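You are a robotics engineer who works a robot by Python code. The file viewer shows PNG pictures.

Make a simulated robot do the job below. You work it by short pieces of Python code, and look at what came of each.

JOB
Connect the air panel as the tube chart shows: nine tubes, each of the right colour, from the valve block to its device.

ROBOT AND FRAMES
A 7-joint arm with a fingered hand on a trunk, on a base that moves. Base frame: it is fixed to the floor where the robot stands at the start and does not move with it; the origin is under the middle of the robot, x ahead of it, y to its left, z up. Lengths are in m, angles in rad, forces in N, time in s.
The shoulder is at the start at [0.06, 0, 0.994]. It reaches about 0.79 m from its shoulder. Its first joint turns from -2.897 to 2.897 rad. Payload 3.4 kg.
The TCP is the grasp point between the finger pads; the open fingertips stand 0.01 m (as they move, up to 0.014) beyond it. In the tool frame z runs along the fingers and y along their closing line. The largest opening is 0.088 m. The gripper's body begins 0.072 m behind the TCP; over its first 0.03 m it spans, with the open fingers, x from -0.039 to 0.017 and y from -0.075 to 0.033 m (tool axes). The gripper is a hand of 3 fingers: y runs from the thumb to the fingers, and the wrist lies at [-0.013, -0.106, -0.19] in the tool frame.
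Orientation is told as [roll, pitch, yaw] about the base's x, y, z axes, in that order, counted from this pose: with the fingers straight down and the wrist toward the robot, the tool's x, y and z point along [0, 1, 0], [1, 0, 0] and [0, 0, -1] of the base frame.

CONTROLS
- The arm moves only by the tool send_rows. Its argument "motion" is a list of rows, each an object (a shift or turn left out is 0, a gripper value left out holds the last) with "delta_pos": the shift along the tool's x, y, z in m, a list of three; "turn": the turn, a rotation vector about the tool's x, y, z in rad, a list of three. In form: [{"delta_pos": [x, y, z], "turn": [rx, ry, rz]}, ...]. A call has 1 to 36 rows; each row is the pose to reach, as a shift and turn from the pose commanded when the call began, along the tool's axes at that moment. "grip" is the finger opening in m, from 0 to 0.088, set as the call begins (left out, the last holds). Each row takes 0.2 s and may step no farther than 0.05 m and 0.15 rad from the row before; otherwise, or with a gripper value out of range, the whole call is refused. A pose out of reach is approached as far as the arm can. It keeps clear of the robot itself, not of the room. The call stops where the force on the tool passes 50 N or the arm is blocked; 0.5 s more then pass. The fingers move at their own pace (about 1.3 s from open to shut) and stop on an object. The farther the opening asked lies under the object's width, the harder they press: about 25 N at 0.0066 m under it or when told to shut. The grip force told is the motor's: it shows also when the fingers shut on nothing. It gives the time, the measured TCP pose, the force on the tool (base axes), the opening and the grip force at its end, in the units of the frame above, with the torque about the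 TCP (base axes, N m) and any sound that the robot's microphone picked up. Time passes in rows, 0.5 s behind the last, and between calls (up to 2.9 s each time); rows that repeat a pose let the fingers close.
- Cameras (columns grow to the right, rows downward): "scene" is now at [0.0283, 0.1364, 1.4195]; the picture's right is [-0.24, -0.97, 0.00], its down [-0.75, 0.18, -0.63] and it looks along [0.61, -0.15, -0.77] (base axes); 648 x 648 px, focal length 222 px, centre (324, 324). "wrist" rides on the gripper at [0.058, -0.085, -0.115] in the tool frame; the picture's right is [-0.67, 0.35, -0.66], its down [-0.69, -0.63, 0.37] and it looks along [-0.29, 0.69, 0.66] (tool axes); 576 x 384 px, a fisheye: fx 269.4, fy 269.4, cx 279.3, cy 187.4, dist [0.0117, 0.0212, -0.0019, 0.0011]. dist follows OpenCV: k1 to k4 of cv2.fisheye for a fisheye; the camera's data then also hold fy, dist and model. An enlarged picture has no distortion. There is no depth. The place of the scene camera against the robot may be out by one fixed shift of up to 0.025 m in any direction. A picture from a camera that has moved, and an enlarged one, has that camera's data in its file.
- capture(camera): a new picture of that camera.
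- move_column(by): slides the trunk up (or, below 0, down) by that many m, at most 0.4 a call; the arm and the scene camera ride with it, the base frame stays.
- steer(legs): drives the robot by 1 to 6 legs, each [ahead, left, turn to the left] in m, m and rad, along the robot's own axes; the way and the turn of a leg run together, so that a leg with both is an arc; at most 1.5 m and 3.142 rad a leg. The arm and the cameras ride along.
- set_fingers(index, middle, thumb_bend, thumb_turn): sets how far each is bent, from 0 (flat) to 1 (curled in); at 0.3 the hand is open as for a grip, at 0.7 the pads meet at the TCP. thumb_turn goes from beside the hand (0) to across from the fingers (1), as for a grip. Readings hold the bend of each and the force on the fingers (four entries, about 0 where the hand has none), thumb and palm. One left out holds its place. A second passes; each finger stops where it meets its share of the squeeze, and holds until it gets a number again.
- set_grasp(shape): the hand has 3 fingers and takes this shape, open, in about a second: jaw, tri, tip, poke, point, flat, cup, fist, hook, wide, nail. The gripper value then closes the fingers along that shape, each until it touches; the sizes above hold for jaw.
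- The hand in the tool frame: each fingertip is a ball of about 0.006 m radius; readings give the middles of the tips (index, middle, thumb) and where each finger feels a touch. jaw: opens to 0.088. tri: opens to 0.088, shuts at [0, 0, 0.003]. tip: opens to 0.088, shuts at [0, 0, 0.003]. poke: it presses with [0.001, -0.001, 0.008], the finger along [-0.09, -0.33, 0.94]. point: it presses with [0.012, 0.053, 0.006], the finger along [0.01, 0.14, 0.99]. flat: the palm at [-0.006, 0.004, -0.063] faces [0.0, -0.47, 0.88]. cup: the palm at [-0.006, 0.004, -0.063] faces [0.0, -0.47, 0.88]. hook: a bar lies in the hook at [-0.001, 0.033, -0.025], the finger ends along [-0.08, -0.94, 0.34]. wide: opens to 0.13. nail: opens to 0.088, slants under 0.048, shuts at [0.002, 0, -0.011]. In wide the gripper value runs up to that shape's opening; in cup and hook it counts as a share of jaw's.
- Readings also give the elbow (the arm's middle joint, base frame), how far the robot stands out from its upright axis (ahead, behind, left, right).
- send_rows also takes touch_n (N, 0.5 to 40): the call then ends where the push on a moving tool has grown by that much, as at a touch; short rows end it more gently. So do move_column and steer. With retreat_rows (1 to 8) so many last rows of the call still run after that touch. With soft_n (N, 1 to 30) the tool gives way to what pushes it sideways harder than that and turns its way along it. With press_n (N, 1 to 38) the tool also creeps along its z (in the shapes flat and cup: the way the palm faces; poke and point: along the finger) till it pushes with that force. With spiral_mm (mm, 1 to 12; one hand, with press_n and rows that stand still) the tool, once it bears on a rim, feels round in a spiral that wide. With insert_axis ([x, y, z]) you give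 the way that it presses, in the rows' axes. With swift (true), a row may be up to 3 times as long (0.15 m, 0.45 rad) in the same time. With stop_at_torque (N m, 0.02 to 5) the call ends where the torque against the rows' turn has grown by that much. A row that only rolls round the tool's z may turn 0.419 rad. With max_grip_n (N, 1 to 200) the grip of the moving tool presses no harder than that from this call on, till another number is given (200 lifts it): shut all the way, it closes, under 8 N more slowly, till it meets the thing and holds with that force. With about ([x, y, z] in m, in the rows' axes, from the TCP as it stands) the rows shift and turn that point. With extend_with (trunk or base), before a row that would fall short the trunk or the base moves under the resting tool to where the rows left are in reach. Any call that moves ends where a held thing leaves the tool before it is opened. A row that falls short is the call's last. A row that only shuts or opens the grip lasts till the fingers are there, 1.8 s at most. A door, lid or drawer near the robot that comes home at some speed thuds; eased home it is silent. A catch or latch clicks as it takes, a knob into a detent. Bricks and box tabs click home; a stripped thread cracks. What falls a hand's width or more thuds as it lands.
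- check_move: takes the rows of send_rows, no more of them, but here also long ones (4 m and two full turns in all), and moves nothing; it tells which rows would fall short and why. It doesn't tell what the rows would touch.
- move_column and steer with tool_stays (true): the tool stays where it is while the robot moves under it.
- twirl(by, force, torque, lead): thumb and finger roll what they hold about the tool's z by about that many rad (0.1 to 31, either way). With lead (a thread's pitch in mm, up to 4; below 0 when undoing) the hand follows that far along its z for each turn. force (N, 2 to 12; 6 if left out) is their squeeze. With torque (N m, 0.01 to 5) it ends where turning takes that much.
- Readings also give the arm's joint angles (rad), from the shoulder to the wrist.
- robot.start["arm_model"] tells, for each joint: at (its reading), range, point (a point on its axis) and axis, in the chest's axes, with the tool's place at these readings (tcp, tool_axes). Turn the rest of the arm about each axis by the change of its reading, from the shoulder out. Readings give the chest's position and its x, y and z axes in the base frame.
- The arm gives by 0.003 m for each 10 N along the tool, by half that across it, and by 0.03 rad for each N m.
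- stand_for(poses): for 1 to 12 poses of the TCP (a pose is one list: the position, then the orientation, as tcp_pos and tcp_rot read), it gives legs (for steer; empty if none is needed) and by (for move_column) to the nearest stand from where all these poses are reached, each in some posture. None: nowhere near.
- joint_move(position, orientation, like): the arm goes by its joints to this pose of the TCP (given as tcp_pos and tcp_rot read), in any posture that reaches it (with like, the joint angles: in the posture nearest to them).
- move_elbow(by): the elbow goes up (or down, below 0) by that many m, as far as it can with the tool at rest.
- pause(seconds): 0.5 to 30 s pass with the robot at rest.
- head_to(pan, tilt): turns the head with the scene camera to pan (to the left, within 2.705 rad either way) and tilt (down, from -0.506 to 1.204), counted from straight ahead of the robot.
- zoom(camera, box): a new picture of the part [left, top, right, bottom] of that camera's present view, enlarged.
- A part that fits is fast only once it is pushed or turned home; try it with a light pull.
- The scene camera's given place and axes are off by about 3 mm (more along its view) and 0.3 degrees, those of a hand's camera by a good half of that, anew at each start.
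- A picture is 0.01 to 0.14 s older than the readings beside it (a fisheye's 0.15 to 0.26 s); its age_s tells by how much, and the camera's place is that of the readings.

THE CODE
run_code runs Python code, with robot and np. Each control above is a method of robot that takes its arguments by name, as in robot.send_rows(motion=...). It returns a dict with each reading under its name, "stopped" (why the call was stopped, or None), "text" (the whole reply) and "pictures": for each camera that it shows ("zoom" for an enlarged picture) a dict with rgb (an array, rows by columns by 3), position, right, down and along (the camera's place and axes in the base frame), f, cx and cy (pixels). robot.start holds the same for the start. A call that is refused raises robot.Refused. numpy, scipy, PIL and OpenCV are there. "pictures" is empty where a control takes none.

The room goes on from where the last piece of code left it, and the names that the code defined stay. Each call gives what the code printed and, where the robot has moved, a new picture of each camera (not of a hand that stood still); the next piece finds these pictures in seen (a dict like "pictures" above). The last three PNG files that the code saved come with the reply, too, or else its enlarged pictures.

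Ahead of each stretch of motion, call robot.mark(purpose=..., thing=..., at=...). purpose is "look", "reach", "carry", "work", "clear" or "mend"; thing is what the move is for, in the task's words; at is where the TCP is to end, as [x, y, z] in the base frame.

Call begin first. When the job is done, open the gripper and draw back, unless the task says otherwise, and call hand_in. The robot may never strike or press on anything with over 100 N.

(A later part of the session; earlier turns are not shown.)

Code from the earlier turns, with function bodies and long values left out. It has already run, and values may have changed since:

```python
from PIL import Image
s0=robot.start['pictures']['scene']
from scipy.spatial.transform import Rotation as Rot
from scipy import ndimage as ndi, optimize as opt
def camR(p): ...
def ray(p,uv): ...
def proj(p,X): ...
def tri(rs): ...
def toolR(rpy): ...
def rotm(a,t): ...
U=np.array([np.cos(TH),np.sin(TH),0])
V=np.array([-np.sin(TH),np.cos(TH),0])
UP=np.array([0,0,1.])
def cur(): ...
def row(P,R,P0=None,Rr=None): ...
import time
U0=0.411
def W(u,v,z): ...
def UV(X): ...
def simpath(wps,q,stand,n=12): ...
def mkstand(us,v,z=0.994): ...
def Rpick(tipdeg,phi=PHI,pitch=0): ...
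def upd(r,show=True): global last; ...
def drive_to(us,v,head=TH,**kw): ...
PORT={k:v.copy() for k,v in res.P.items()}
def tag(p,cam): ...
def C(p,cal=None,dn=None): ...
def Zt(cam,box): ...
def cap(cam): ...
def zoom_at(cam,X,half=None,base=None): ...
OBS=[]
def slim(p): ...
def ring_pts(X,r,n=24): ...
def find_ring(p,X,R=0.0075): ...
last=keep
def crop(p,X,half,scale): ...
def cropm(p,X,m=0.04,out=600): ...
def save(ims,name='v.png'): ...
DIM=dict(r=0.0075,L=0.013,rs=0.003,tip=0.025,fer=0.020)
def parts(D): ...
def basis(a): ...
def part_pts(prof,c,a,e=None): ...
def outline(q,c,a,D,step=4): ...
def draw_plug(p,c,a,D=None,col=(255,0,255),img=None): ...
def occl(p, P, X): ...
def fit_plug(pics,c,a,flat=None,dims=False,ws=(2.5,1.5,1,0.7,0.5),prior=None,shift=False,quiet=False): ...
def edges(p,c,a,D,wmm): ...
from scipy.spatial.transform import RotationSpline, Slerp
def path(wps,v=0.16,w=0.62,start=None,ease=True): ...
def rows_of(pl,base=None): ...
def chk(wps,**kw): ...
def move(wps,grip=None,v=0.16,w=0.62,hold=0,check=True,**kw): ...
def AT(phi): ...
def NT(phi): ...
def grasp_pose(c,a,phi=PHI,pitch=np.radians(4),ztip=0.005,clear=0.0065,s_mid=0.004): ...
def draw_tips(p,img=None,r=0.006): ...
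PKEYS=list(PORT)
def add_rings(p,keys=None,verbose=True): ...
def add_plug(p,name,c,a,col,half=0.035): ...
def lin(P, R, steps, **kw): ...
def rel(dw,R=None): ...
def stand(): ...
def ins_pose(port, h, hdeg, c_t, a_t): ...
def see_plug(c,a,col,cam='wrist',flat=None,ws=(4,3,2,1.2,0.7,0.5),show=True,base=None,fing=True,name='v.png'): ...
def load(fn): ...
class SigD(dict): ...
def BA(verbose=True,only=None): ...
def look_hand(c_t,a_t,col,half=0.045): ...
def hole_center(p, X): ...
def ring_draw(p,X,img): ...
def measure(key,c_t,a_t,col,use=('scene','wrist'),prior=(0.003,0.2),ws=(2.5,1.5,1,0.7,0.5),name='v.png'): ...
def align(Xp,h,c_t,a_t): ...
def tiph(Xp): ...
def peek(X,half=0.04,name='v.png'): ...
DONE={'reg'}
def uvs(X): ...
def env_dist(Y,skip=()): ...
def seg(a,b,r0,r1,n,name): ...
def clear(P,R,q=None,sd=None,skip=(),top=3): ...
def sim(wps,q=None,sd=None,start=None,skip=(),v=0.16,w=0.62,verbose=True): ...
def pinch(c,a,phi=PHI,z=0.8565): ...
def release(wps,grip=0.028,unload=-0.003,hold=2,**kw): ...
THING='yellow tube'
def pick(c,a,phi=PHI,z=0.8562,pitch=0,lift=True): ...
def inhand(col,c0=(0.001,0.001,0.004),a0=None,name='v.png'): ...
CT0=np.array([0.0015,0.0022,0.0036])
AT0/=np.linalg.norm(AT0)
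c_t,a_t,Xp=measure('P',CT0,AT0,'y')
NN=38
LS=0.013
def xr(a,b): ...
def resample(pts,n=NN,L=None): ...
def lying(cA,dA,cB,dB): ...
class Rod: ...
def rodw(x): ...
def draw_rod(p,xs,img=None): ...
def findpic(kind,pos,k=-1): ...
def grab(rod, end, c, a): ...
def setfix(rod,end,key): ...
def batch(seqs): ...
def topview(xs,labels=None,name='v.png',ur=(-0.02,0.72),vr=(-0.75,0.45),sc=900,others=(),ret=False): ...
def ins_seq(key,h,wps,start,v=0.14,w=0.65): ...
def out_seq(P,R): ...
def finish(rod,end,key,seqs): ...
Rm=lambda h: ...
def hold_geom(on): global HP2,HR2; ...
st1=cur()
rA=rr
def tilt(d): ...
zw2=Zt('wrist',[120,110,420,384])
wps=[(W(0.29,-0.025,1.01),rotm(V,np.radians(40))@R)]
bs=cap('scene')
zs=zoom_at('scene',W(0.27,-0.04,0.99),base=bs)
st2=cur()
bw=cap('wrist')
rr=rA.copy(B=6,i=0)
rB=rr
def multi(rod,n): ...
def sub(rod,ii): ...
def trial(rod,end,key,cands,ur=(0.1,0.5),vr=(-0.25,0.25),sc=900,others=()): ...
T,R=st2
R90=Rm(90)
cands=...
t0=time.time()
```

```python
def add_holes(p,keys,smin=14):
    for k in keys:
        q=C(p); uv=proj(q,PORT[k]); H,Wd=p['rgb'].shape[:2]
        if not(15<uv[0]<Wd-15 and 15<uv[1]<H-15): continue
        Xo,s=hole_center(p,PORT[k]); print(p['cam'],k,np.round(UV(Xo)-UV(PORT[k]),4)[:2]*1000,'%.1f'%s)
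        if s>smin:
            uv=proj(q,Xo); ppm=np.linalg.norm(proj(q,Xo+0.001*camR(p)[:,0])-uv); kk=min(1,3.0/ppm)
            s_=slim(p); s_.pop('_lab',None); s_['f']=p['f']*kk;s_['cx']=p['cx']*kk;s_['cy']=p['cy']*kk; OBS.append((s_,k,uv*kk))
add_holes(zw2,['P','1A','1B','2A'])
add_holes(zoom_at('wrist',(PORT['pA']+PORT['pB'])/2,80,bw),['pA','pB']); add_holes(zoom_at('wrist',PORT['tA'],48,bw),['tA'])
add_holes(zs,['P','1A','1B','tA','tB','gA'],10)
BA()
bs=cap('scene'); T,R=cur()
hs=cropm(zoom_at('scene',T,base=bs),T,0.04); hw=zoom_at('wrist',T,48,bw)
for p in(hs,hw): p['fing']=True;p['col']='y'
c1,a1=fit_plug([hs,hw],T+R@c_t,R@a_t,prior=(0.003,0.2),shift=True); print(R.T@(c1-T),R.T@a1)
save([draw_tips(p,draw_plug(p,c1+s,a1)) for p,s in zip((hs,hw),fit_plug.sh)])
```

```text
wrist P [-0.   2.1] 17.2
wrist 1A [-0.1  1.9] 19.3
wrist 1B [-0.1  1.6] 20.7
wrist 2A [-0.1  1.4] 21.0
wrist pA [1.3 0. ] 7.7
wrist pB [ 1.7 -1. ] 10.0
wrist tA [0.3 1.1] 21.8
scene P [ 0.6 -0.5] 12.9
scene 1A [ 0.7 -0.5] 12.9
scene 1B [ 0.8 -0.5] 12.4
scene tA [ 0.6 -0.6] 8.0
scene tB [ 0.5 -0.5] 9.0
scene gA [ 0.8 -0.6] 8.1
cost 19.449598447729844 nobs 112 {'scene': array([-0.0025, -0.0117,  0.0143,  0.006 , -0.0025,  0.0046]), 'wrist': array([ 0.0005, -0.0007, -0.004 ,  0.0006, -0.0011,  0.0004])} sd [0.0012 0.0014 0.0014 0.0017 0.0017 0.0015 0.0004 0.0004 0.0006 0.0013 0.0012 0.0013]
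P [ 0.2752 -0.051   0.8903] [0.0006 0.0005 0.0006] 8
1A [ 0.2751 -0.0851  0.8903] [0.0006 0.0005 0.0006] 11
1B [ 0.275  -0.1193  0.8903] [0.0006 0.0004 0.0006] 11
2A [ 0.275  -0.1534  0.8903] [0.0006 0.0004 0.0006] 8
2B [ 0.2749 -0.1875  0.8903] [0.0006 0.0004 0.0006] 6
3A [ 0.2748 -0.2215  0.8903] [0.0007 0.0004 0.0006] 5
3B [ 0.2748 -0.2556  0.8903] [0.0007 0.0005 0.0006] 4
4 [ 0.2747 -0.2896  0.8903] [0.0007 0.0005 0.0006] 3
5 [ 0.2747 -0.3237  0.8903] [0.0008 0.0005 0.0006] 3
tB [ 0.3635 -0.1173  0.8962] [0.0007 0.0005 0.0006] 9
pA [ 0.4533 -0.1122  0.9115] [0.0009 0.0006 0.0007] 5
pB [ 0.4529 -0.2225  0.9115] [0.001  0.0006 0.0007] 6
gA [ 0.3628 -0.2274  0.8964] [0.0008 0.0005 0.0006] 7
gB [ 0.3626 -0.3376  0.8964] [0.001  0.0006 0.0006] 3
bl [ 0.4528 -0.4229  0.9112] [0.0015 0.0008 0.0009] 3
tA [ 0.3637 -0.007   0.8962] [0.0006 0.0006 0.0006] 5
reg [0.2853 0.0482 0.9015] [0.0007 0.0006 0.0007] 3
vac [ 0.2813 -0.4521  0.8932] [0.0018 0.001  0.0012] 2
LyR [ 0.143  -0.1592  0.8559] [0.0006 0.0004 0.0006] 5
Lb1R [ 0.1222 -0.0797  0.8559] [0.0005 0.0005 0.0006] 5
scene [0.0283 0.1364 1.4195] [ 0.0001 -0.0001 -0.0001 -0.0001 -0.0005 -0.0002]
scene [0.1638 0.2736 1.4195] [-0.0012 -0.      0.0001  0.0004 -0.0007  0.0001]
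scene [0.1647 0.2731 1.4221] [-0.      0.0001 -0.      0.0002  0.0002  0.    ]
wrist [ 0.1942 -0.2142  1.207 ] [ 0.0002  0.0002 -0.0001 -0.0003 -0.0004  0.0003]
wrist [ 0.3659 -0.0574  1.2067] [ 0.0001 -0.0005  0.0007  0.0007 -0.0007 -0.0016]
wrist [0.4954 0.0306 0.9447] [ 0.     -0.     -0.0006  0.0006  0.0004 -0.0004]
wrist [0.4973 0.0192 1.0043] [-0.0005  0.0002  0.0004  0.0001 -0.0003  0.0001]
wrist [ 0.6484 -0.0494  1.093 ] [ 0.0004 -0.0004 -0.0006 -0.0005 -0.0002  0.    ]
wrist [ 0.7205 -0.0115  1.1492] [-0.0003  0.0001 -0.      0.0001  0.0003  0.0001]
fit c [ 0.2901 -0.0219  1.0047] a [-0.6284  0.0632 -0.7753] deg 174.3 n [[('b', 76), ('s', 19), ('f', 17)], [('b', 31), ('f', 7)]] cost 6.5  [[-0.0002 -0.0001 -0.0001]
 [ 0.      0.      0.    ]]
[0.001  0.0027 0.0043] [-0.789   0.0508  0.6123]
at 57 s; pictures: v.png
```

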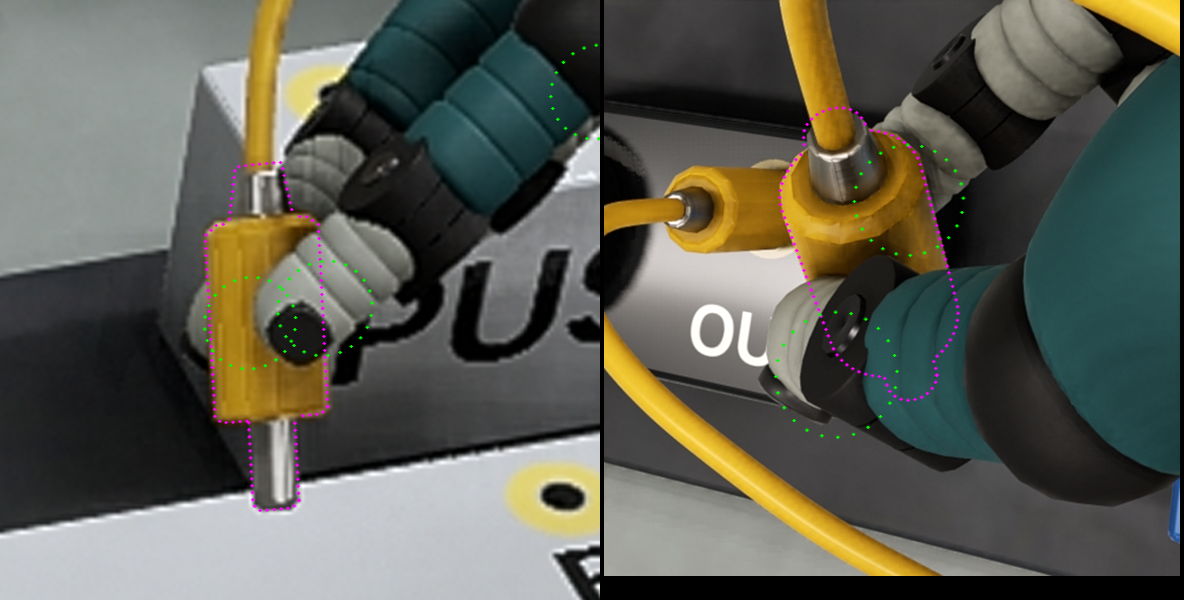

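```python
ZC=0.8559
c_t,a_t=R.T@(c1-T),R.T@a1
Ph,Rh=ins_pose(PORT['P'],0.020,60,c_t,a_t)
wps=[(W(0.30,-0.045,0.98),Rm(75)),(Ph,Rh)]
sim(wps); robot.mark(purpose='carry',thing=THING,at=list(Ph))
r=move(wps,v=0.08,w=0.5,hold=2)
c_t,a_t,Xp=measure('P',c_t,a_t,'y')
```

```text
sim rows 11 err 0.1370 margin 0.00 maxdq 0.09 q [ 0.73  1.43  0.07  0.03  0.84  1.55 -0.  ] [('index-valve', 46), ('thumb-valve', 47), ('mid-valve', 49), ('index-tamp', 79), ('mid-tamp', 83)]
14 rows: every row is in reach
t 60.1 stop: None | uvz [ 0.2706 -0.0523  0.9378] rot [ 0.916  0.057 -0.414] F [-0.6, -0.5, -0.2] T [-0.01, 0.01, 0.02] w 0.0064 gf 4.3
   q [ 1.31  0.49  0.7   1.88  1.13  0.62 -0.77] elb [-0.13 -0.02  1.21] {'mean force': [-0.19, 0.17, -0.28], 'touch': [[0.0003, 0.0081, 0.0033], None, [-0.0016, -0.0071, 0.0036]], "joints allow a turn about the tool's z of": [2.269, -2.094]}
   err mm [-0.4  0.8  0.9] rad 0.0084
scene ring offset uv mm [ 0.2 -0.1] score 10.2
wrist ring offset uv mm [-0.5  0.3] score 16.4
fit c [ 0.2747 -0.0507  0.934 ] a [-0.0458  0.0467 -0.9979] deg 134.4 n [[('b', 58), ('s', 8), ('f', 14)], [('b', 31), ('f', 8)]] cost 7.6  [[-0.0002  0.0001 -0.0003]
 [ 0.     -0.      0.    ]]
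c_t [-0.0008  0.003   0.0049] a_t [-0.7823 -0.0061  0.6229] phi 51.5 tip-port mm [-1.   1.2 19.1] tilt deg [-2.6  2.7]
at 60 s; pictures: scene, wrist, v.png
```

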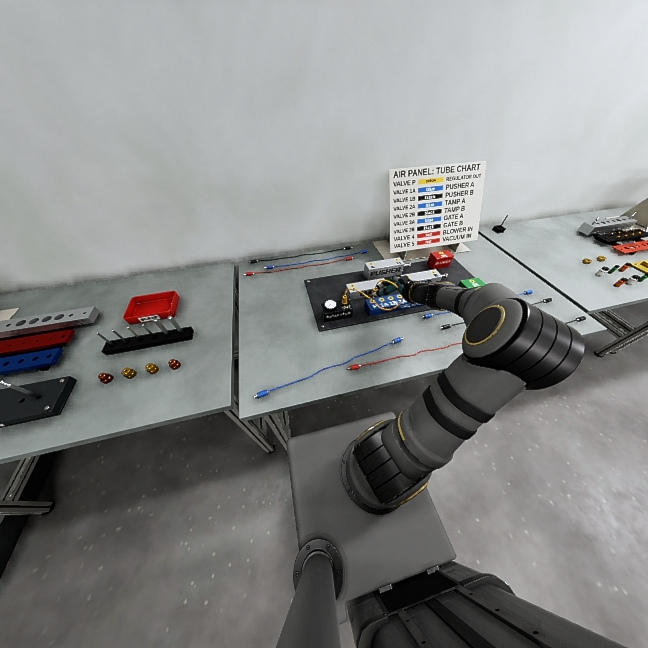

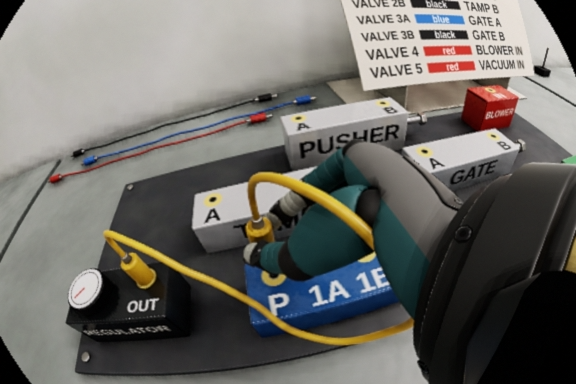

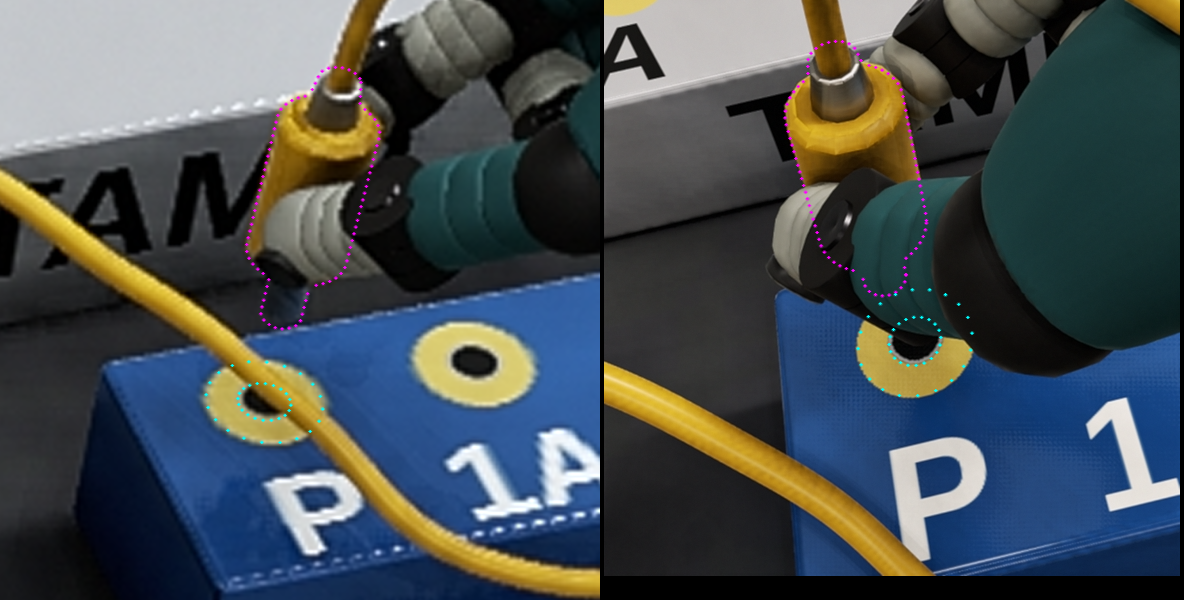

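```python
def enter(Xp,c_t,a_t,gain=0.8,off=(0,0)):
    T,R=cur(); a=R@a_t; ax=np.cross(a,-UP); n=np.linalg.norm(ax); R1=rotm(ax/n,gain*np.arcsin(n))@R
    P1=Xp+off[0]*U+off[1]*V-R1@(c_t+DIM['tip']*a_t); h0=(T+R@(c_t+DIM['tip']*a_t)-Xp)[2]
    robot.mark(purpose='work',thing=THING,at=[float(x) for x in P1-UP*0.012])
    hs=[h for h in (0.024,0.019,0.015,0.011,0.0075,0.0045) if h<h0-0.002]+[0.0025,0.001,-0.0003,-0.0016,-0.003,-0.0044,-0.0058,-0.0072]
    sl=Slerp([0,1],Rot.from_matrix([R,R1])); pl=[]; P0=T
    for i,h in enumerate(hs):
        f=min(1,(i+1)/2); P=P1+UP*h; P[:2]=P0[:2]+(P1[:2]-P0[:2])*f; pl.append((P,sl(f).as_matrix()))
    r=upd(robot.send_rows(motion=rows_of(pl),touch_n=4.0)); print('tip mm',np.round(tiph(Xp)*1000,1),r['finger forces']); return r
r=enter(Xp,c_t,a_t)
hs,hw=peek(Xp+UP*0.015)
```

```text
t 63.2 stop: stopped in row 12: the force on the tool changed by as much as was asked; the commanded pose now lies on the row's line, as far along as the tool got | uvz [ 0.2718 -0.0542  0.9155] rot [ 0.898  0.003 -0.414] F [-0.9, -0.3, 0.3] T [-0.03, 0.0, 0.02] w 0.0043 gf 8.3
   q [ 1.35  0.56  0.74  1.92  1.23  0.55 -0.98] elb [-0.13 -0.03  1.2 ] {'touch': [[-0.0008, 0.0057, 0.0042], None, [-0.0003, -0.0073, 0.0027]], "joints allow a turn about the tool's z of": [2.443, -2.269], 'stopped in row 12': "the force on the tool changed by as much as was asked; the commanded pose now lies on the row's line, as far along as the tool got"}
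tip mm [ 1.3 -1.9 -3.2] [9.8, 0.0, 0.0, 0.0, 10.0, 0.0]
at 63 s; pictures: scene, wrist, v.png
```

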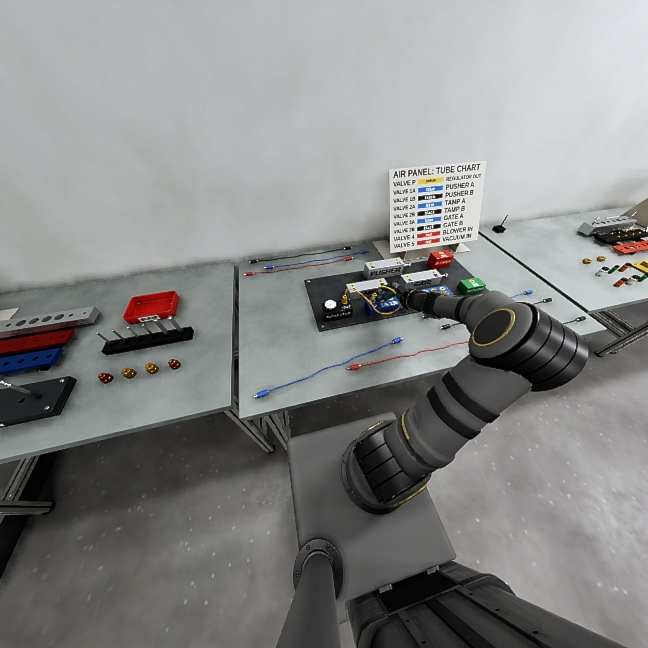

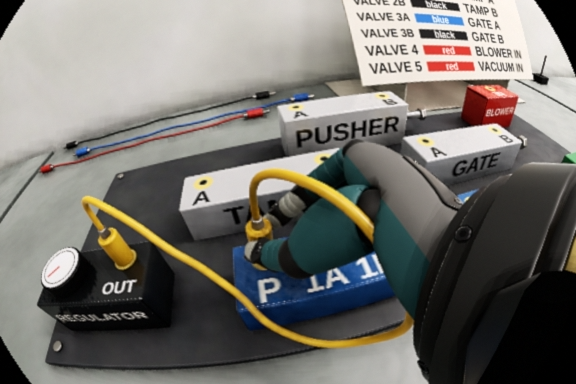

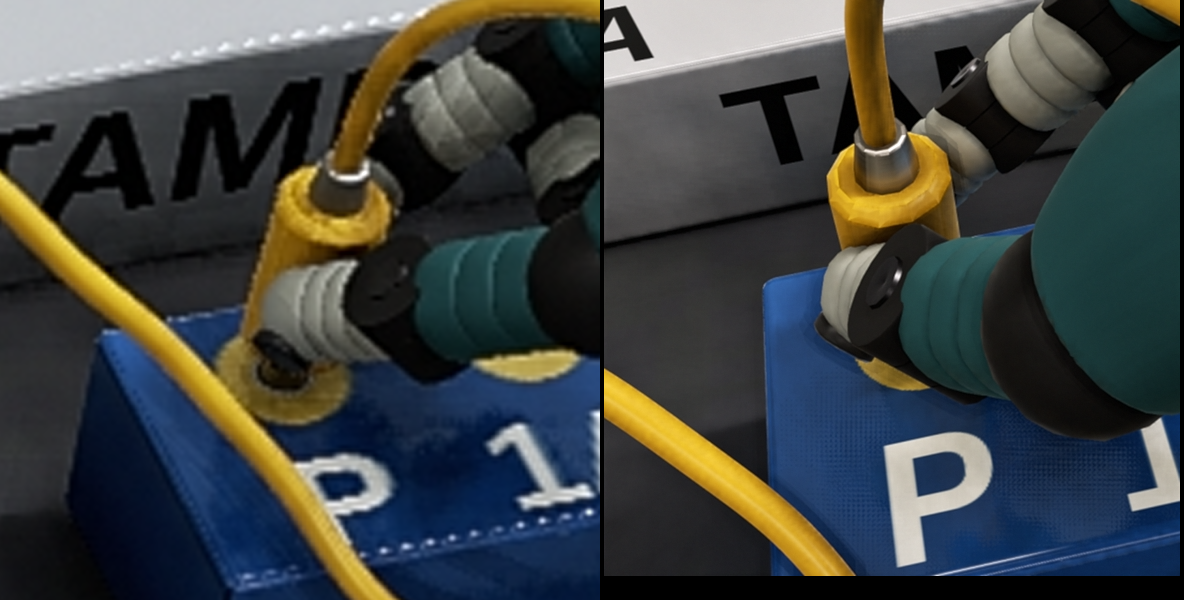

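```python
def lean(key,Xp,col,pics=None,show=True):
    hs,hw=pics or peek(Xp+UP*0.015); T,R=cur()
    for p in(hs,hw): p['fing']=True;p['col']=col
    c1,a1=fit_plug([hs,hw],T+R@c_t,R@a_t,prior=(0.003,0.2),shift=True,quiet=True)
    print('centre-port mm',np.round((UV(c1)-UV(Xp))*1000,1),'tip',np.round((UV(c1+a1*DIM['tip'])-UV(Xp))*1000,1),'tilt',np.round(np.degrees([a1@U,a1@V]),1),'c_t',R.T@(c1-T),'a_t',R.T@a1)
    if show: save([ring_draw(p,Xp,draw_plug(p,c1+s,a1)) for p,s in zip((hs,hw),fit_plug.sh)])
    return c1,a1
c1,a1=lean('P',Xp,'y',(hs,hw))
```

```text
centre-port mm [-0.2 -1.1 21.5] tip [ 2.8 -1.3 -3. ] tilt [ 6.8 -0.4] c_t [-0.0008  0.0011  0.0048] a_t [-0.7431  0.1098  0.6602]
at 63 s; pictures: v.png
```

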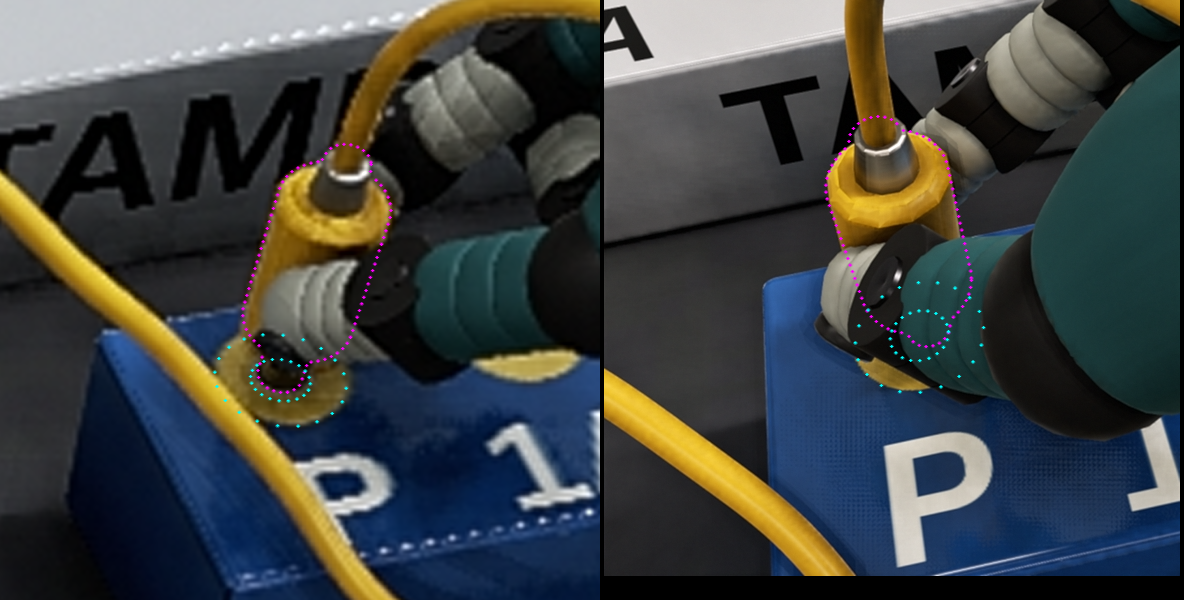

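```python
q=cropm(zoom_at('scene',Xp),Xp+UP*0.004,0.014); q['rgb']=(255*(q['rgb']/255.)**0.6).astype(np.uint8)
save([q,ring_draw(q,Xp,draw_plug(q,c1,a1))])
```

```text
at 63 s; pictures: v.png
```

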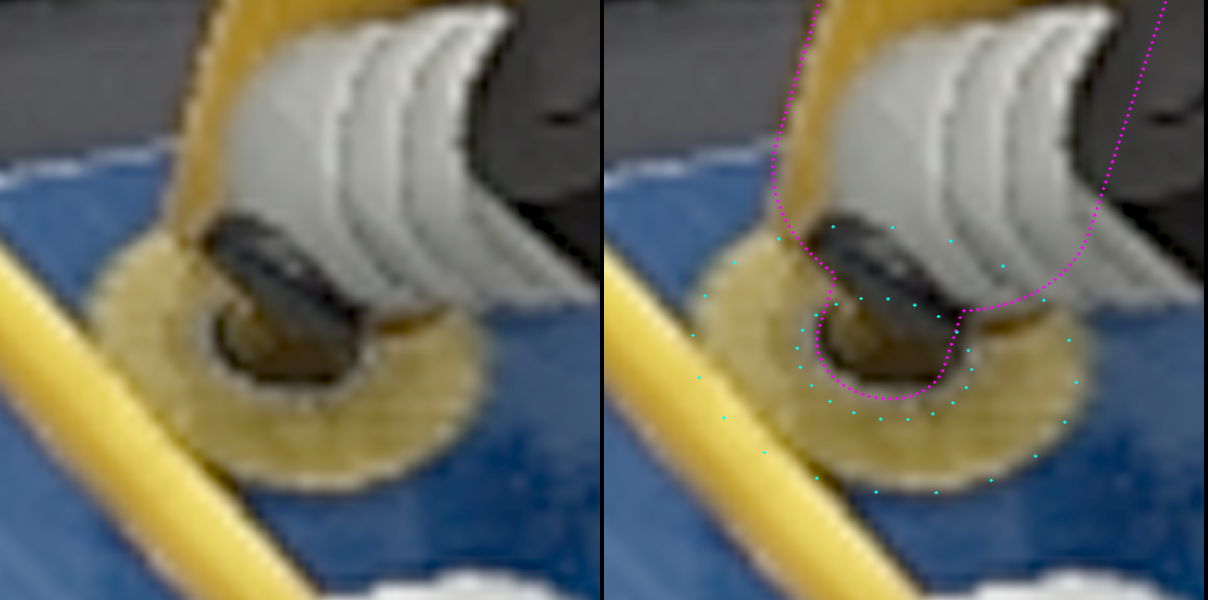

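```python
def press(Xp,shift=(0,0),n=13,force=16):
    T,R=cur(); ax=[float(x) for x in R.T@(-UP)]; d=shift[0]*U+shift[1]*V
    r=upd(robot.send_rows(motion=[rel(d)]*n,grip=0.0,max_grip_n=24,press_n=force,insert_axis=ax)); print('tip mm',np.round(tiph(Xp)*1000,1),r['finger forces']); return r
def tug(Xp):
    fz=last['contact_force'][2]; d=0.00055*(fz+4.0)
    r=upd(robot.send_rows(motion=[rel(UP*d*f) for f in (0.35,0.7,1,1)])); print('tip mm',np.round(tiph(Xp)*1000,1),r['finger forces']); return r
r=press(Xp,(0.0015,0.0006))
if 'heard' in r: r=tug(Xp)
hs,hw=peek(Xp+UP*0.015)
```

```text
t 66.0 stop: None | uvz [ 0.2726 -0.0544  0.904 ] rot [ 0.904 -0.004 -0.413] F [-0.6, -1.1, 15.4] T [0.01, -0.07, 0.01] w 0.0038 gf 23.7
   q [ 1.35  0.6   0.74  1.91  1.25  0.53 -1.03] elb [-0.13 -0.04  1.2 ] {'mean force': [-0.22, -1.19, 10.49], 'touch': [[0.0006, 0.0056, 0.0049], None, [0.0026, -0.0092, 0.003]], "joints allow a turn about the tool's z of": [2.443, -2.269], 'heard': 'snap'}
tip mm [  2.3  -2.1 -14.7] [25.3, 0.1, 0.0, 0.0, 25.9, 0.1]
t 67.1 stop: None | uvz [ 0.2722 -0.0526  0.9077] rot [ 0.899  0.003 -0.415] F [-0.3, -0.3, -6.3] T [0.01, 0.01, -0.02] w 0.003 gf 23.9
   q [ 1.35  0.58  0.74  1.92  1.25  0.54 -1.01] elb [-0.13 -0.04  1.2 ] {'touch': [[0.0005, 0.0067, 0.0044], None, [0.0002, -0.0079, 0.0023]], "joints allow a turn about the tool's z of": [2.443, -2.269]}
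tip mm [  1.6  -0.3 -11. ] [22.0, 0.0, 0.0, 0.0, 22.6, 0.0]
at 67 s; pictures: scene, wrist, v.png
```

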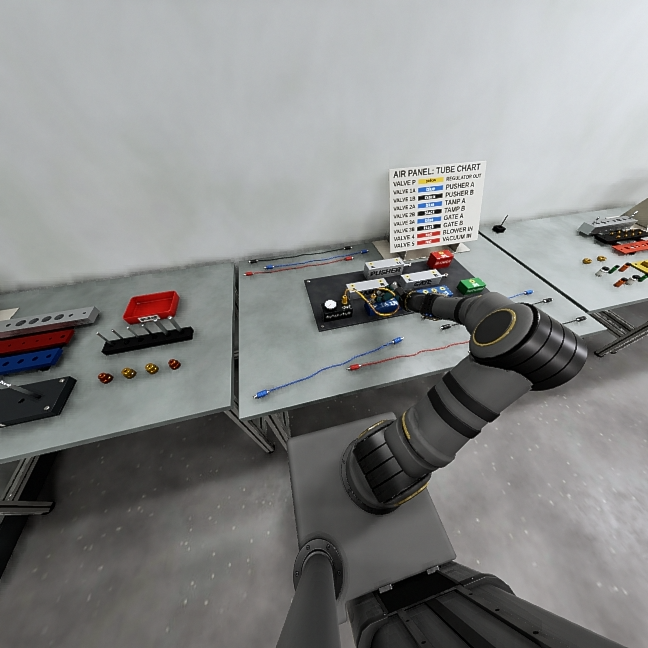

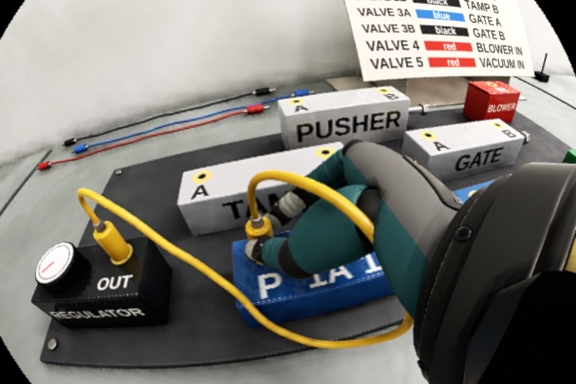

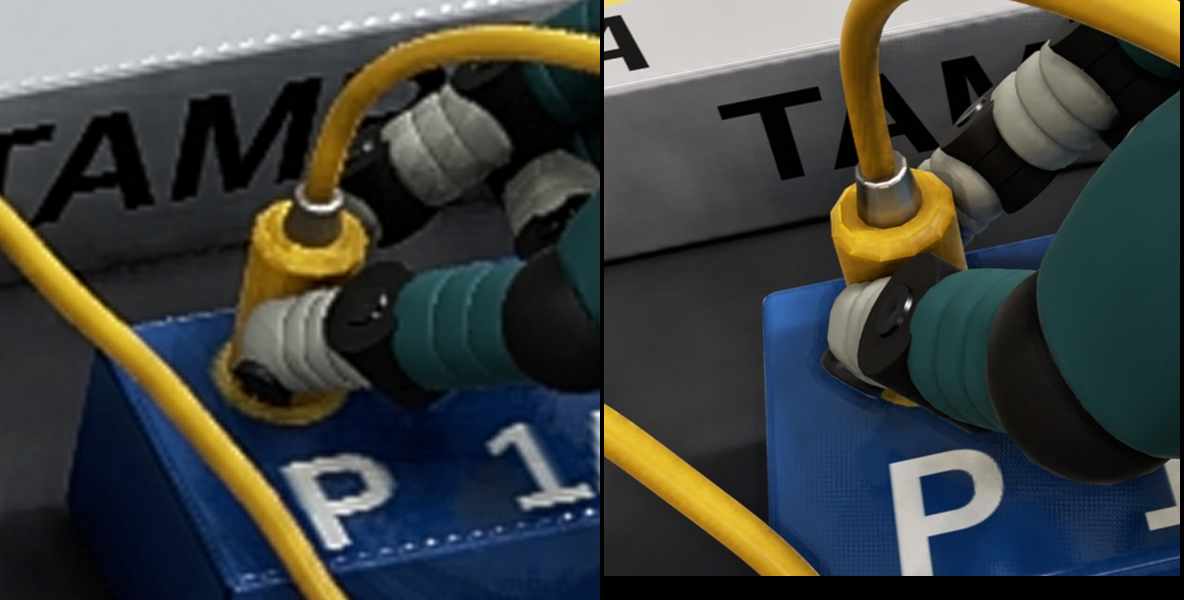

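```python
DONE.add('P')
r=release(None)
T,R=cur(); r=move([(T-R[:,2]*0.04,R)],v=0.06,hold=1,check=False,touch_n=4.0)
bs=cap('scene'); zs=zoom_at('scene',W(0.25,-0.06,0.96),base=bs); save([zs])
```

```text
t 68.8 stop: None | uvz [ 0.2578 -0.077   0.9418] rot [ 0.899  0.001 -0.414] F [-0.5, 0.2, -0.3] T [-0.03, -0.02, 0.0] w 0.0295 gf 0.0
   q [ 1.38  0.48  0.69  1.87  1.15  0.66 -0.86] elb [-0.14 -0.02  1.22] {"joints allow a turn about the tool's z of": [2.269, -2.094]}
t 71.0 stop: None | uvz [ 0.2428 -0.1051  0.9666] rot [ 0.899  0.001 -0.414] F [0.2, -0.5, -0.2] T [0.03, -0.03, -0.02] w 0.0295 gf 0.0
   q [ 1.4   0.45  0.64  1.81  1.07  0.77 -0.77] elb [-0.15 -0.02  1.22] {"joints allow a turn about the tool's z of": [2.094, -1.92]}
   err mm [ 0.7 -0.9 -0.1] rad 0.0000
at 71 s; pictures: scene, wrist, v.png
```

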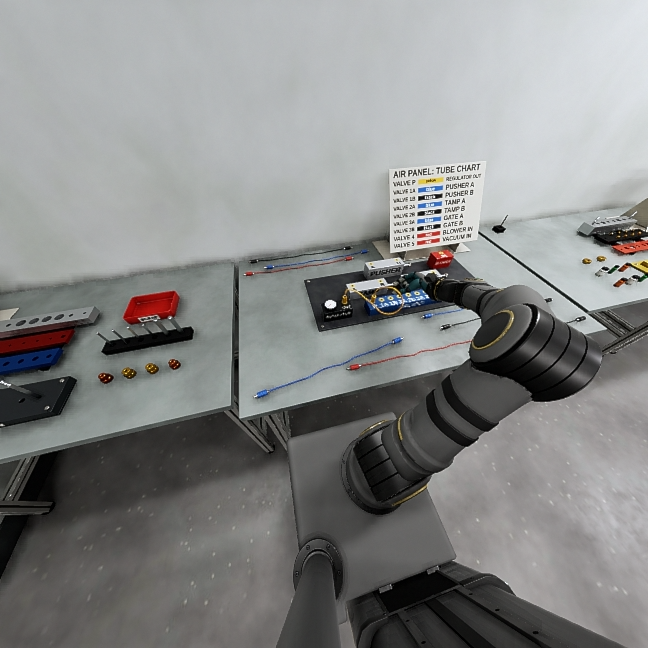

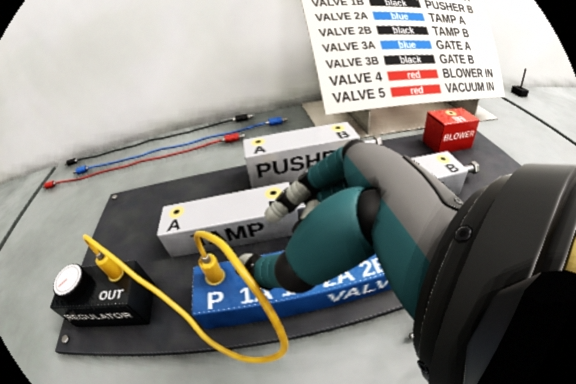

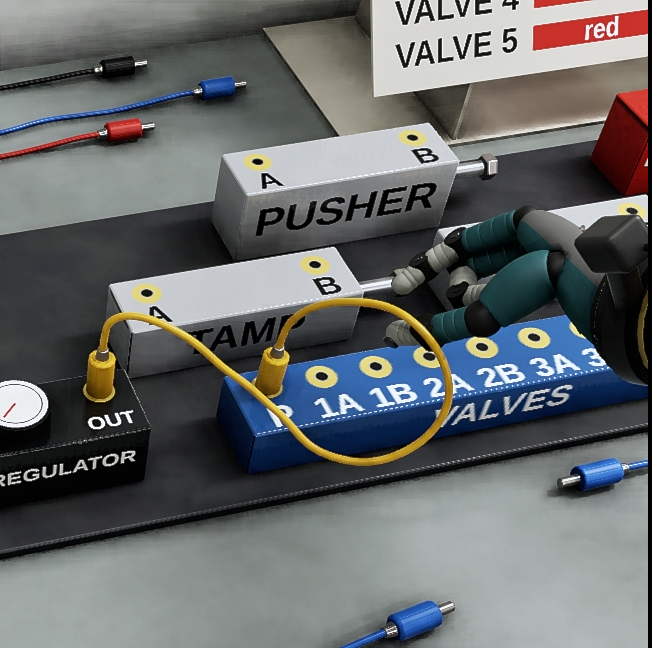

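```python
keepD=set(DONE)
for h in (90,70,110):
  print('h',h)
  for k in PKEYS:
    if k in('P','reg'): continue
    DONE.clear(); DONE.update(set(PKEYS)-{k})
    P_,R_=ins_pose(PORT[k],-0.013,h,CT0,AT0); print('  ',k,[(n,round(d*1000)) for n,d in clear(P_,R_,top=8) if d<0.010])
DONE.clear(); DONE.update(keepD)
bs=cap('scene'); bw=cap('wrist')
A_=[(103,335),(110,316),(140,318),(190,345),(240,388),(290,430),(330,457),(380,462),(425,440),(447,400),(435,355),(400,315),(350,301),(305,310),(281,335)]
B_=np.array([(97,252),(86,238),(100,248),(130,277),(165,299),(195,328),(225,354),(260,360),(284,348),(278,328),(255,290),(232,258),(215,240),(198,234),(200,247)],float)
Bd=resample(np.c_[B_,0*B_[:,0]],300)[:,:2]; rb=[ray(C(bw),b) for b in Bd]
for i,a_ in enumerate(A_):
    ra=ray(C(zs),a_); o=[tri([ra,r_]) for r_ in rb]; e=np.array([x[1][0] for x in o]); loc=[j for j in range(300) if e[j]<0.002 and e[j]==e[max(0,j-10):j+11].min()]
    print(a_,[(j,np.round(UV(o[j][0]),3)) for j in loc])
```

```text
h 90
   1A [('palm-plug2A', -10), ('mid-plug1B', -6), ('palm-plug2B', -4), ('thumb-plug1B', 10)]
   1B [('palm-plug2B', -10), ('mid-plug2A', -6), ('palm-plug3A', -4), ('thumb-plug2A', 10)]
   2A [('palm-plug3A', -10), ('mid-plug2B', -6), ('palm-plug3B', -4), ('thumb-plug2B', 10)]
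   2B [('palm-plug3B', -10), ('mid-plug3A', -6), ('palm-plug4', -4), ('thumb-plug3A', 10)]
   3A [('palm-plug4', -10), ('mid-plug3B', -6), ('palm-plug5', -4), ('thumb-plug3B', 10)]
   3B [('palm-plug5', -10), ('mid-plug4', -6), ('thumb-plug4', 10)]
   4 [('mid-plug5', -6), ('thumb-plug5', 10)]
   5 []
   tB [('palm-pluggA', 2)]
   pA [('palm-plugpB', 2)]
   pB []
   gA [('palm-pluggB', 2)]
   gB [('wrist-plugvac', 9)]
   bl []
   tA [('palm-plugtB', 2)]
   vac []
h 70
   1A [('mid-plug2A', -9), ('palm-plug2A', -8), ('mid-plug1B', -7), ('index-plug1B', 1), ('palm-plug2B', 4), ('index-plug2A', 7)]
   1B [('mid-plug2B', -9), ('palm-plug2B', -8), ('mid-plug2A', -7), ('index-plug2A', 1), ('palm-plug3A', 4), ('index-plug2B', 7)]
   2A [('mid-plug3A', -9), ('palm-plug3A', -8), ('mid-plug2B', -7), ('index-plug2B', 1), ('palm-plug3B', 4), ('index-plug3A', 7)]
   2B [('mid-plug3B', -9), ('palm-plug3B', -8), ('mid-plug3A', -7), ('index-plug3A', 1), ('palm-plug4', 4), ('index-plug3B', 7)]
   3A [('mid-plug4', -9), ('palm-plug4', -8), ('mid-plug3B', -7), ('index-plug3B', 1), ('palm-plug5', 4), ('index-plug4', 7)]
   3B [('mid-plug5', -9), ('palm-plug5', -8), ('mid-plug4', -7), ('index-plug4', 1), ('index-plug5', 7)]
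   4 [('mid-plug5', -7), ('index-plug5', 1)]
   5 []
   tB [('palm-plug2B', 6), ('wrist-plug2B', 7), ('wrist-plug3A', 8)]
   pA []
   pB []
   gA [('wrist-plug5', 6), ('palm-plug4', 8), ('palm-plug5', 9)]
   gB []
   bl []
   tA [('palm-plug1A', 5), ('wrist-plug1A', 6)]
   vac []
h 110
   1A [('palm-plug2B', -5), ('thumb-plug2A', -4), ('thumb-plug1B', -2), ('mid-plug1B', -1), ('palm-plug2A', 1), ('wrist-plug3A', 2), ('wrist-plug2B', 6), ('palm-plug3A', 8)]
   1B [('palm-plug3A', -5), ('thumb-plug2B', -4), ('thumb-plug2A', -2), ('mid-plug2A', -1), ('palm-plug2B', 1), ('wrist-plug3B', 2), ('wrist-plug3A', 6), ('palm-plug3B', 8)]
   2A [('palm-plug3B', -5), ('thumb-plug3A', -4), ('thumb-plug2B', -2), ('mid-plug2B', -1), ('palm-plug3A', 1), ('wrist-plug4', 2), ('wrist-plug3B', 6), ('palm-plug4', 8)]
   2B [('palm-plug4', -5), ('thumb-plug3B', -4), ('thumb-plug3A', -2), ('mid-plug3A', -1), ('palm-plug3B', 1), ('wrist-plug5', 2), ('wrist-plug4', 6), ('palm-plug5', 8)]
   3A [('palm-plug5', -5), ('thumb-plug4', -4), ('thumb-plug3B', -2), ('mid-plug3B', -1), ('palm-plug4', 1), ('wrist-plug5', 6)]
   3B [('thumb-plug5', -4), ('thumb-plug4', -2), ('mid-plug4', -1), ('palm-plug5', 1)]
   4 [('thumb-plug5', -2), ('mid-plug5', -1)]
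   5 [('wrist-plugvac', 1), ('palm-plugvac', 2)]
   tB [('palm-pluggA', -4), ('wrist-pluggA', 2), ('mid-push', 9)]
   pA [('palm-plugpB', -3), ('wrist-plugpB', 3)]
   pB []
   gA [('palm-pluggB', -3), ('wrist-pluggB', 3)]
   gB []
   bl []
   tA [('palm-plugtB', -3), ('wrist-plugtB', 3)]
   vac []
(103, 335) [(6, array([0.285, 0.049, 0.945])), (22, array([0.289, 0.047, 0.941]))]
(110, 316) [(13, array([0.283, 0.046, 0.957]))]
(140, 318) [(15, array([0.273, 0.034, 0.964]))]
(190, 345) [(38, array([0.257, 0.01 , 0.954])), (279, array([ 0.353, -0.036,  0.856])), (294, array([ 0.333, -0.027,  0.877]))]
(240, 388) [(74, array([ 0.241, -0.015,  0.931])), (255, array([ 0.322, -0.06 ,  0.842]))]
(290, 430) [(109, array([ 0.221, -0.039,  0.913])), (231, array([ 0.284, -0.079,  0.839]))]
(330, 457) [(134, array([ 0.203, -0.056,  0.906])), (212, array([ 0.252, -0.09 ,  0.844]))]
(380, 462) [(159, array([ 0.19 , -0.078,  0.909])), (195, array([ 0.217, -0.099,  0.875]))]
(425, 440) [(182, array([ 0.189, -0.1  ,  0.922]))]
(447, 400) [(163, array([ 0.174, -0.091,  0.969])), (193, array([ 0.188, -0.104,  0.952]))]
(435, 355) [(119, array([ 0.177, -0.078,  0.999])), (223, array([ 0.201, -0.098,  0.972]))]
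(400, 315) [(63, array([ 0.19 , -0.062,  1.017])), (261, array([ 0.223, -0.087,  0.982]))]
(350, 301) [(0, array([ 0.203, -0.041,  1.02 ])), (33, array([ 0.205, -0.043,  1.016])), (284, array([ 0.246, -0.071,  0.976]))]
(305, 310) [(0, array([ 0.216, -0.027,  1.006])), (32, array([ 0.219, -0.029,  1.002])), (285, array([ 0.27 , -0.061,  0.951]))]
(281, 335) [(47, array([ 0.225, -0.023,  0.981])), (272, array([ 0.292, -0.062,  0.914])), (299, array([ 0.274, -0.052,  0.932]))]
at 71 s; pictures: none, as the robot has not moved
```

```python
pr=UV(PORT['reg']); pP=UV(PORT['P'])
YEL=resample([pr+[0,0,-0.007],pr+[0,0,0.0128],pr+[0,0,0.032],(0.283,0.046,0.957),(0.273,0.034,0.964),(0.257,0.01,0.954),(0.241,-0.015,0.931),(0.221,-0.039,0.913),(0.203,-0.056,0.906),(0.19,-0.078,0.909),(0.187,-0.098,0.924),(0.188,-0.104,0.952),(0.201,-0.098,0.972),(0.223,-0.087,0.982),(0.246,-0.071,0.976),(0.267,-0.058,0.955),pP+[0,0,0.032],pP+[0,0,0.0128],pP+[0,0,-0.007]])
print(np.linalg.norm(np.diff(YEL,axis=0),axis=1).sum())
def setpar(r_,Lg,gj):
    r_.EI=9.81*np.array(Lg)**3*np.ones(r_.B); r_.GJ=r_.EI*np.array(gj); r_.k=np.ones((r_.B,NN-2))*(r_.EI/LS)[:,None]; r_.k[:,:2]*=6; r_.k[:,-2:]*=6
Lgs=np.repeat([0.07,0.08,0.09,0.10],3); gjs=np.tile([1,2,3],4)
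rr=rB.copy(B=12,i=1); setpar(rr,Lgs,gjs)
finish(rr,1,'P',[[st2]*3+ins_seq('P',60,[(W(0.30,-0.045,0.98),Rm(75))],st2,v=0.08,w=0.5)]*12)
for i in range(12): print(Lgs[i],gjs[i],'%.0f'%np.degrees(rr.Th[i]),'%.4f'%np.linalg.norm(rr.x[i]-YEL,axis=1).mean(),rr.x[i,:,2].max().round(3),rr.x[i,8:-8,2].min().round(3))
```

```text
0.478718162679185
0.07 1 -26 0.0384 0.95 0.85
0.07 2 -18 0.0380 0.95 0.85
0.07 3 -14 0.0378 0.95 0.85
0.08 1 -52 0.0276 0.955 0.881
0.08 2 -26 0.0268 0.955 0.876
0.08 3 -17 0.0269 0.954 0.874
0.09 1 -88 0.0236 0.969 0.934
0.09 2 -45 0.0186 0.966 0.917
0.09 3 -29 0.0179 0.965 0.912
0.1 1 -129 0.0457 1.025 0.98
0.1 2 -69 0.0290 0.994 0.967
0.1 3 -44 0.0245 0.987 0.952
at 71 s; pictures: none, as the robot has not moved
```

```python
sd=stand(); Rb=rotm(UP,sd[2])
def probe(x,y,z,up=25):
    zt=np.array([0,np.cos(np.radians(up)),np.sin(np.radians(up))]); yt=np.array([1.,0,0]); Rt=np.c_[np.cross(yt,zt),yt,zt]
    P=Rb@np.array([x,y,0])+np.array([sd[0],sd[1],z]); Pm=Rb@np.array([0.25,-0.35,0])+np.array([sd[0],sd[1],0.8]); P2=Rb@np.array([x,-0.25,0])+np.array([sd[0],sd[1],z-0.06]); P3=P-UP*0.06
    T,R=cur(); r=robot.check_move(motion=[row(Pm,Rb@toolR([1.2,0,0]),T,R),row(P2,Rb@Rt,T,R),row(P3,Rb@Rt,T,R),row(P,Rb@Rt,T,R)]); return r['text'].split('\n')[0][:150]
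for x in (0.15,0.08,0.02):
    for y in (-0.04,0.04):
        print(x,y,probe(x,y,0.79))
```

```text
0.15 -0.04 would fall short: row 2, 4 (row 2: joint 6 at its end (1 is at the shoulder); short by 0.026 m and 0.14 rad; the last pose is in reach with the trunk 
0.15 0.04 would fall short: row 2, 4 (row 2: joint 6 at its end (1 is at the shoulder); short by 0.026 m and 0.14 rad; the last pose is in reach with the trunk 
0.08 -0.04 would fall short: row 2, 3, 4 (row 2: joint 6 at its end (1 is at the shoulder); short by 0.084 m and 0.332 rad; the last pose is in reach with the tr
0.08 0.04 would fall short: row 2, 3, 4 (row 2: joint 6 at its end (1 is at the shoulder); short by 0.084 m and 0.332 rad; the last pose is in reach with the tr
0.02 -0.04 would fall short: row 2, 3, 4 (row 2: joint 6 at its end (1 is at the shoulder); short by 0.13 m and 0.419 rad; the last pose is in reach with the tru
0.02 0.04 would fall short: row 2, 3, 4 (row 2: joint 6 at its end (1 is at the shoulder); short by 0.13 m and 0.419 rad; no clear posture reaches the last pose
at 71 s; pictures: scene, wrist
```

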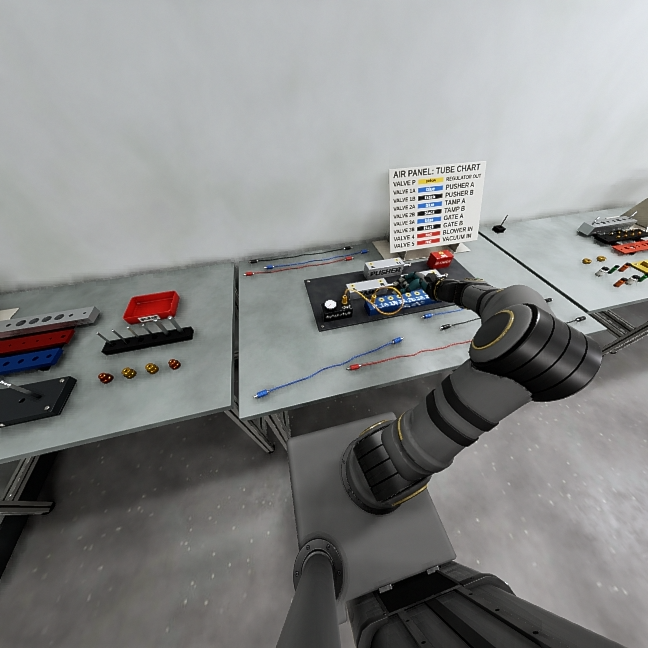

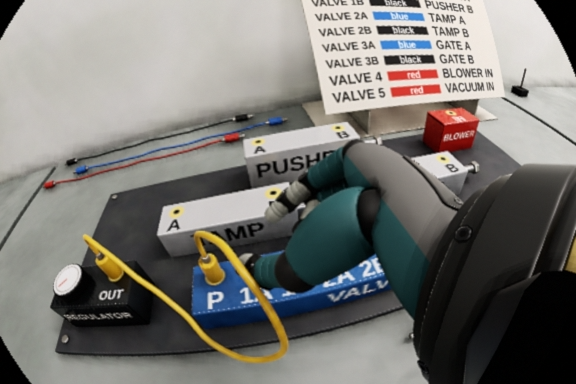

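```python
def probe(x,y,z,up=20,az=110):
    zt=np.array([np.cos(np.radians(az))*np.cos(np.radians(up)),np.sin(np.radians(az))*np.cos(np.radians(up)),np.sin(np.radians(up))]); yt=np.cross(zt,[0,0,1.]); yt=-yt/np.linalg.norm(yt); Rt=np.c_[np.cross(yt,zt),yt,zt]
    P=Rb@np.array([x,y,0])+np.array([sd[0],sd[1],z]); T,R=cur(); t=robot.check_move(motion=[row(P,Rb@Rt,T,R)])['text'].split('\n')[0]
    return 'ok' if ('every row' in t or 'another posture' in t) else ('trunk'+t.split('trunk moved by')[1][:6] if 'trunk moved by' in t else 'no')
for x,y in ((0.13,-0.05),(0.13,0.03),(0.06,0.0),(0.04,0.04)):
    print(x,y,[(z,probe(x,y,z)) for z in (0.70,0.73,0.745,0.755,0.765,0.775)])
```

```text
0.13 -0.05 [(0.7, 'ok'), (0.73, 'ok'), (0.745, 'trunk 0.05 '), (0.755, 'trunk 0.05 '), (0.765, 'trunk 0.05 '), (0.775, 'trunk 0.05 ')]
0.13 0.03 [(0.7, 'ok'), (0.73, 'ok'), (0.745, 'trunk 0.05 '), (0.755, 'trunk 0.05 '), (0.765, 'trunk 0.05 '), (0.775, 'trunk 0.05 ')]
0.06 0.0 [(0.7, 'ok'), (0.73, 'ok'), (0.745, 'trunk 0.05 '), (0.755, 'trunk 0.05 '), (0.765, 'trunk 0.05 '), (0.775, 'trunk 0.05 ')]
0.04 0.04 [(0.7, 'ok'), (0.73, 'ok'), (0.745, 'trunk 0.05 '), (0.755, 'trunk 0.05 '), (0.765, 'trunk 0.05 '), (0.775, 'trunk 0.05 ')]
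at 71 s; pictures: scene, wrist
```

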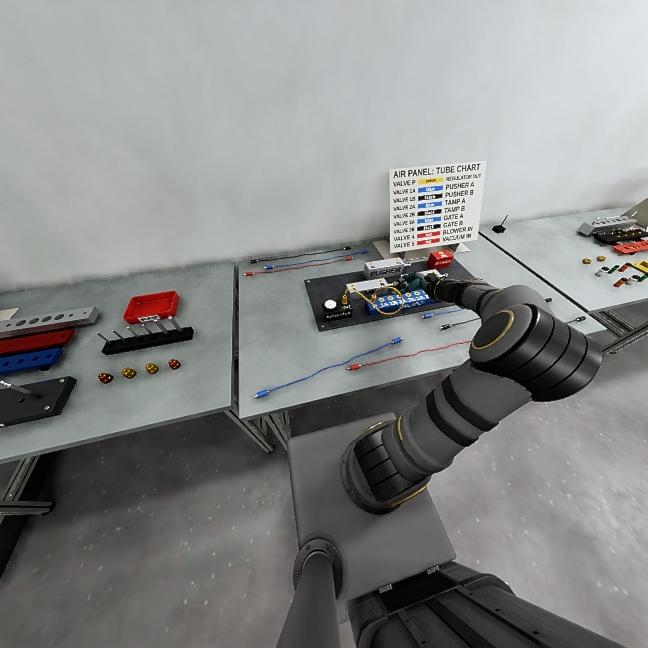

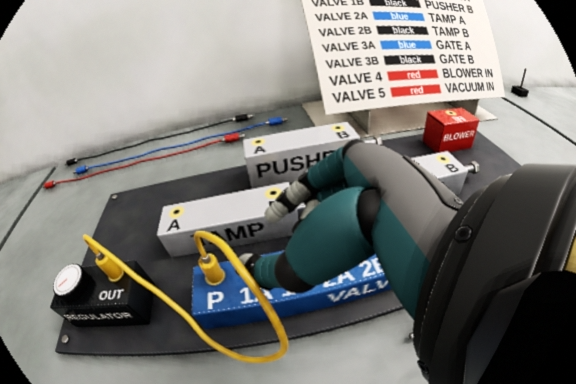

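```python
def plane_img(p,uw,vr,zr,res=0.002):
    vv,zz=np.meshgrid(np.arange(vr[1],vr[0],-res),np.arange(zr[1],zr[0],-res)); X=(uw+U0)*U+vv.reshape(-1,1)*V+zz.reshape(-1,1)*UP
    uv=proj(C(p),X)-0.5; g=p['rgb'].astype(np.float32).mean(2); return ndi.map_coordinates(g,[uv[:,1],uv[:,0]],order=1,cval=np.nan).reshape(vv.shape)
s0t=dict(s0,cam='scene',head=0.0); bs=cap('scene'); bw=cap('wrist')
def bp(a): return ndi.gaussian_filter(a,3)-ndi.gaussian_filter(a,14)
for pa_,pb_ in ((s0t,bs),(bs,bw)):
  o=[]
  for uw in np.arange(0.66,0.86,0.01):
    A=bp(plane_img(pa_,uw,(-0.2,0.5),(0.92,1.2)));B=bp(plane_img(pb_,uw,(-0.2,0.5),(0.92,1.2))); m=np.isfinite(A+B); m[:,-45:]=False
    o.append((round(uw,2),round(np.corrcoef(A[m],B[m])[0,1],2)))
  print([(float(a),float(b)) for a,b in o])
zb1=zoom_at('scene',W(0.62,-0.05,0.856),base=bs); zb2=zoom_at('scene',W(0.62,0.33,0.856),base=bs); save([zb1,zb2])
```

```text
[(0.66, 0.64), (0.67, 0.66), (0.68, 0.67), (0.69, 0.69), (0.7, 0.71), (0.71, 0.73), (0.72, 0.74), (0.73, 0.75), (0.74, 0.76), (0.75, 0.75), (0.76, 0.75), (0.77, 0.74), (0.78, 0.73), (0.79, 0.72), (0.8, 0.7), (0.81, 0.69), (0.82, 0.67), (0.83, 0.65), (0.84, 0.62), (0.85, 0.59)]
[(0.66, 0.67), (0.67, 0.67), (0.68, 0.7), (0.69, 0.74), (0.7, 0.77), (0.71, 0.78), (0.72, 0.76), (0.73, 0.7), (0.74, 0.59), (0.75, 0.47), (0.76, 0.36), (0.77, 0.28), (0.78, 0.2), (0.79, 0.18), (0.8, 0.2), (0.81, 0.19), (0.82, 0.18), (0.83, 0.17), (0.84, 0.16), (0.85, 0.14)]
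at 71 s; pictures: v.png
```

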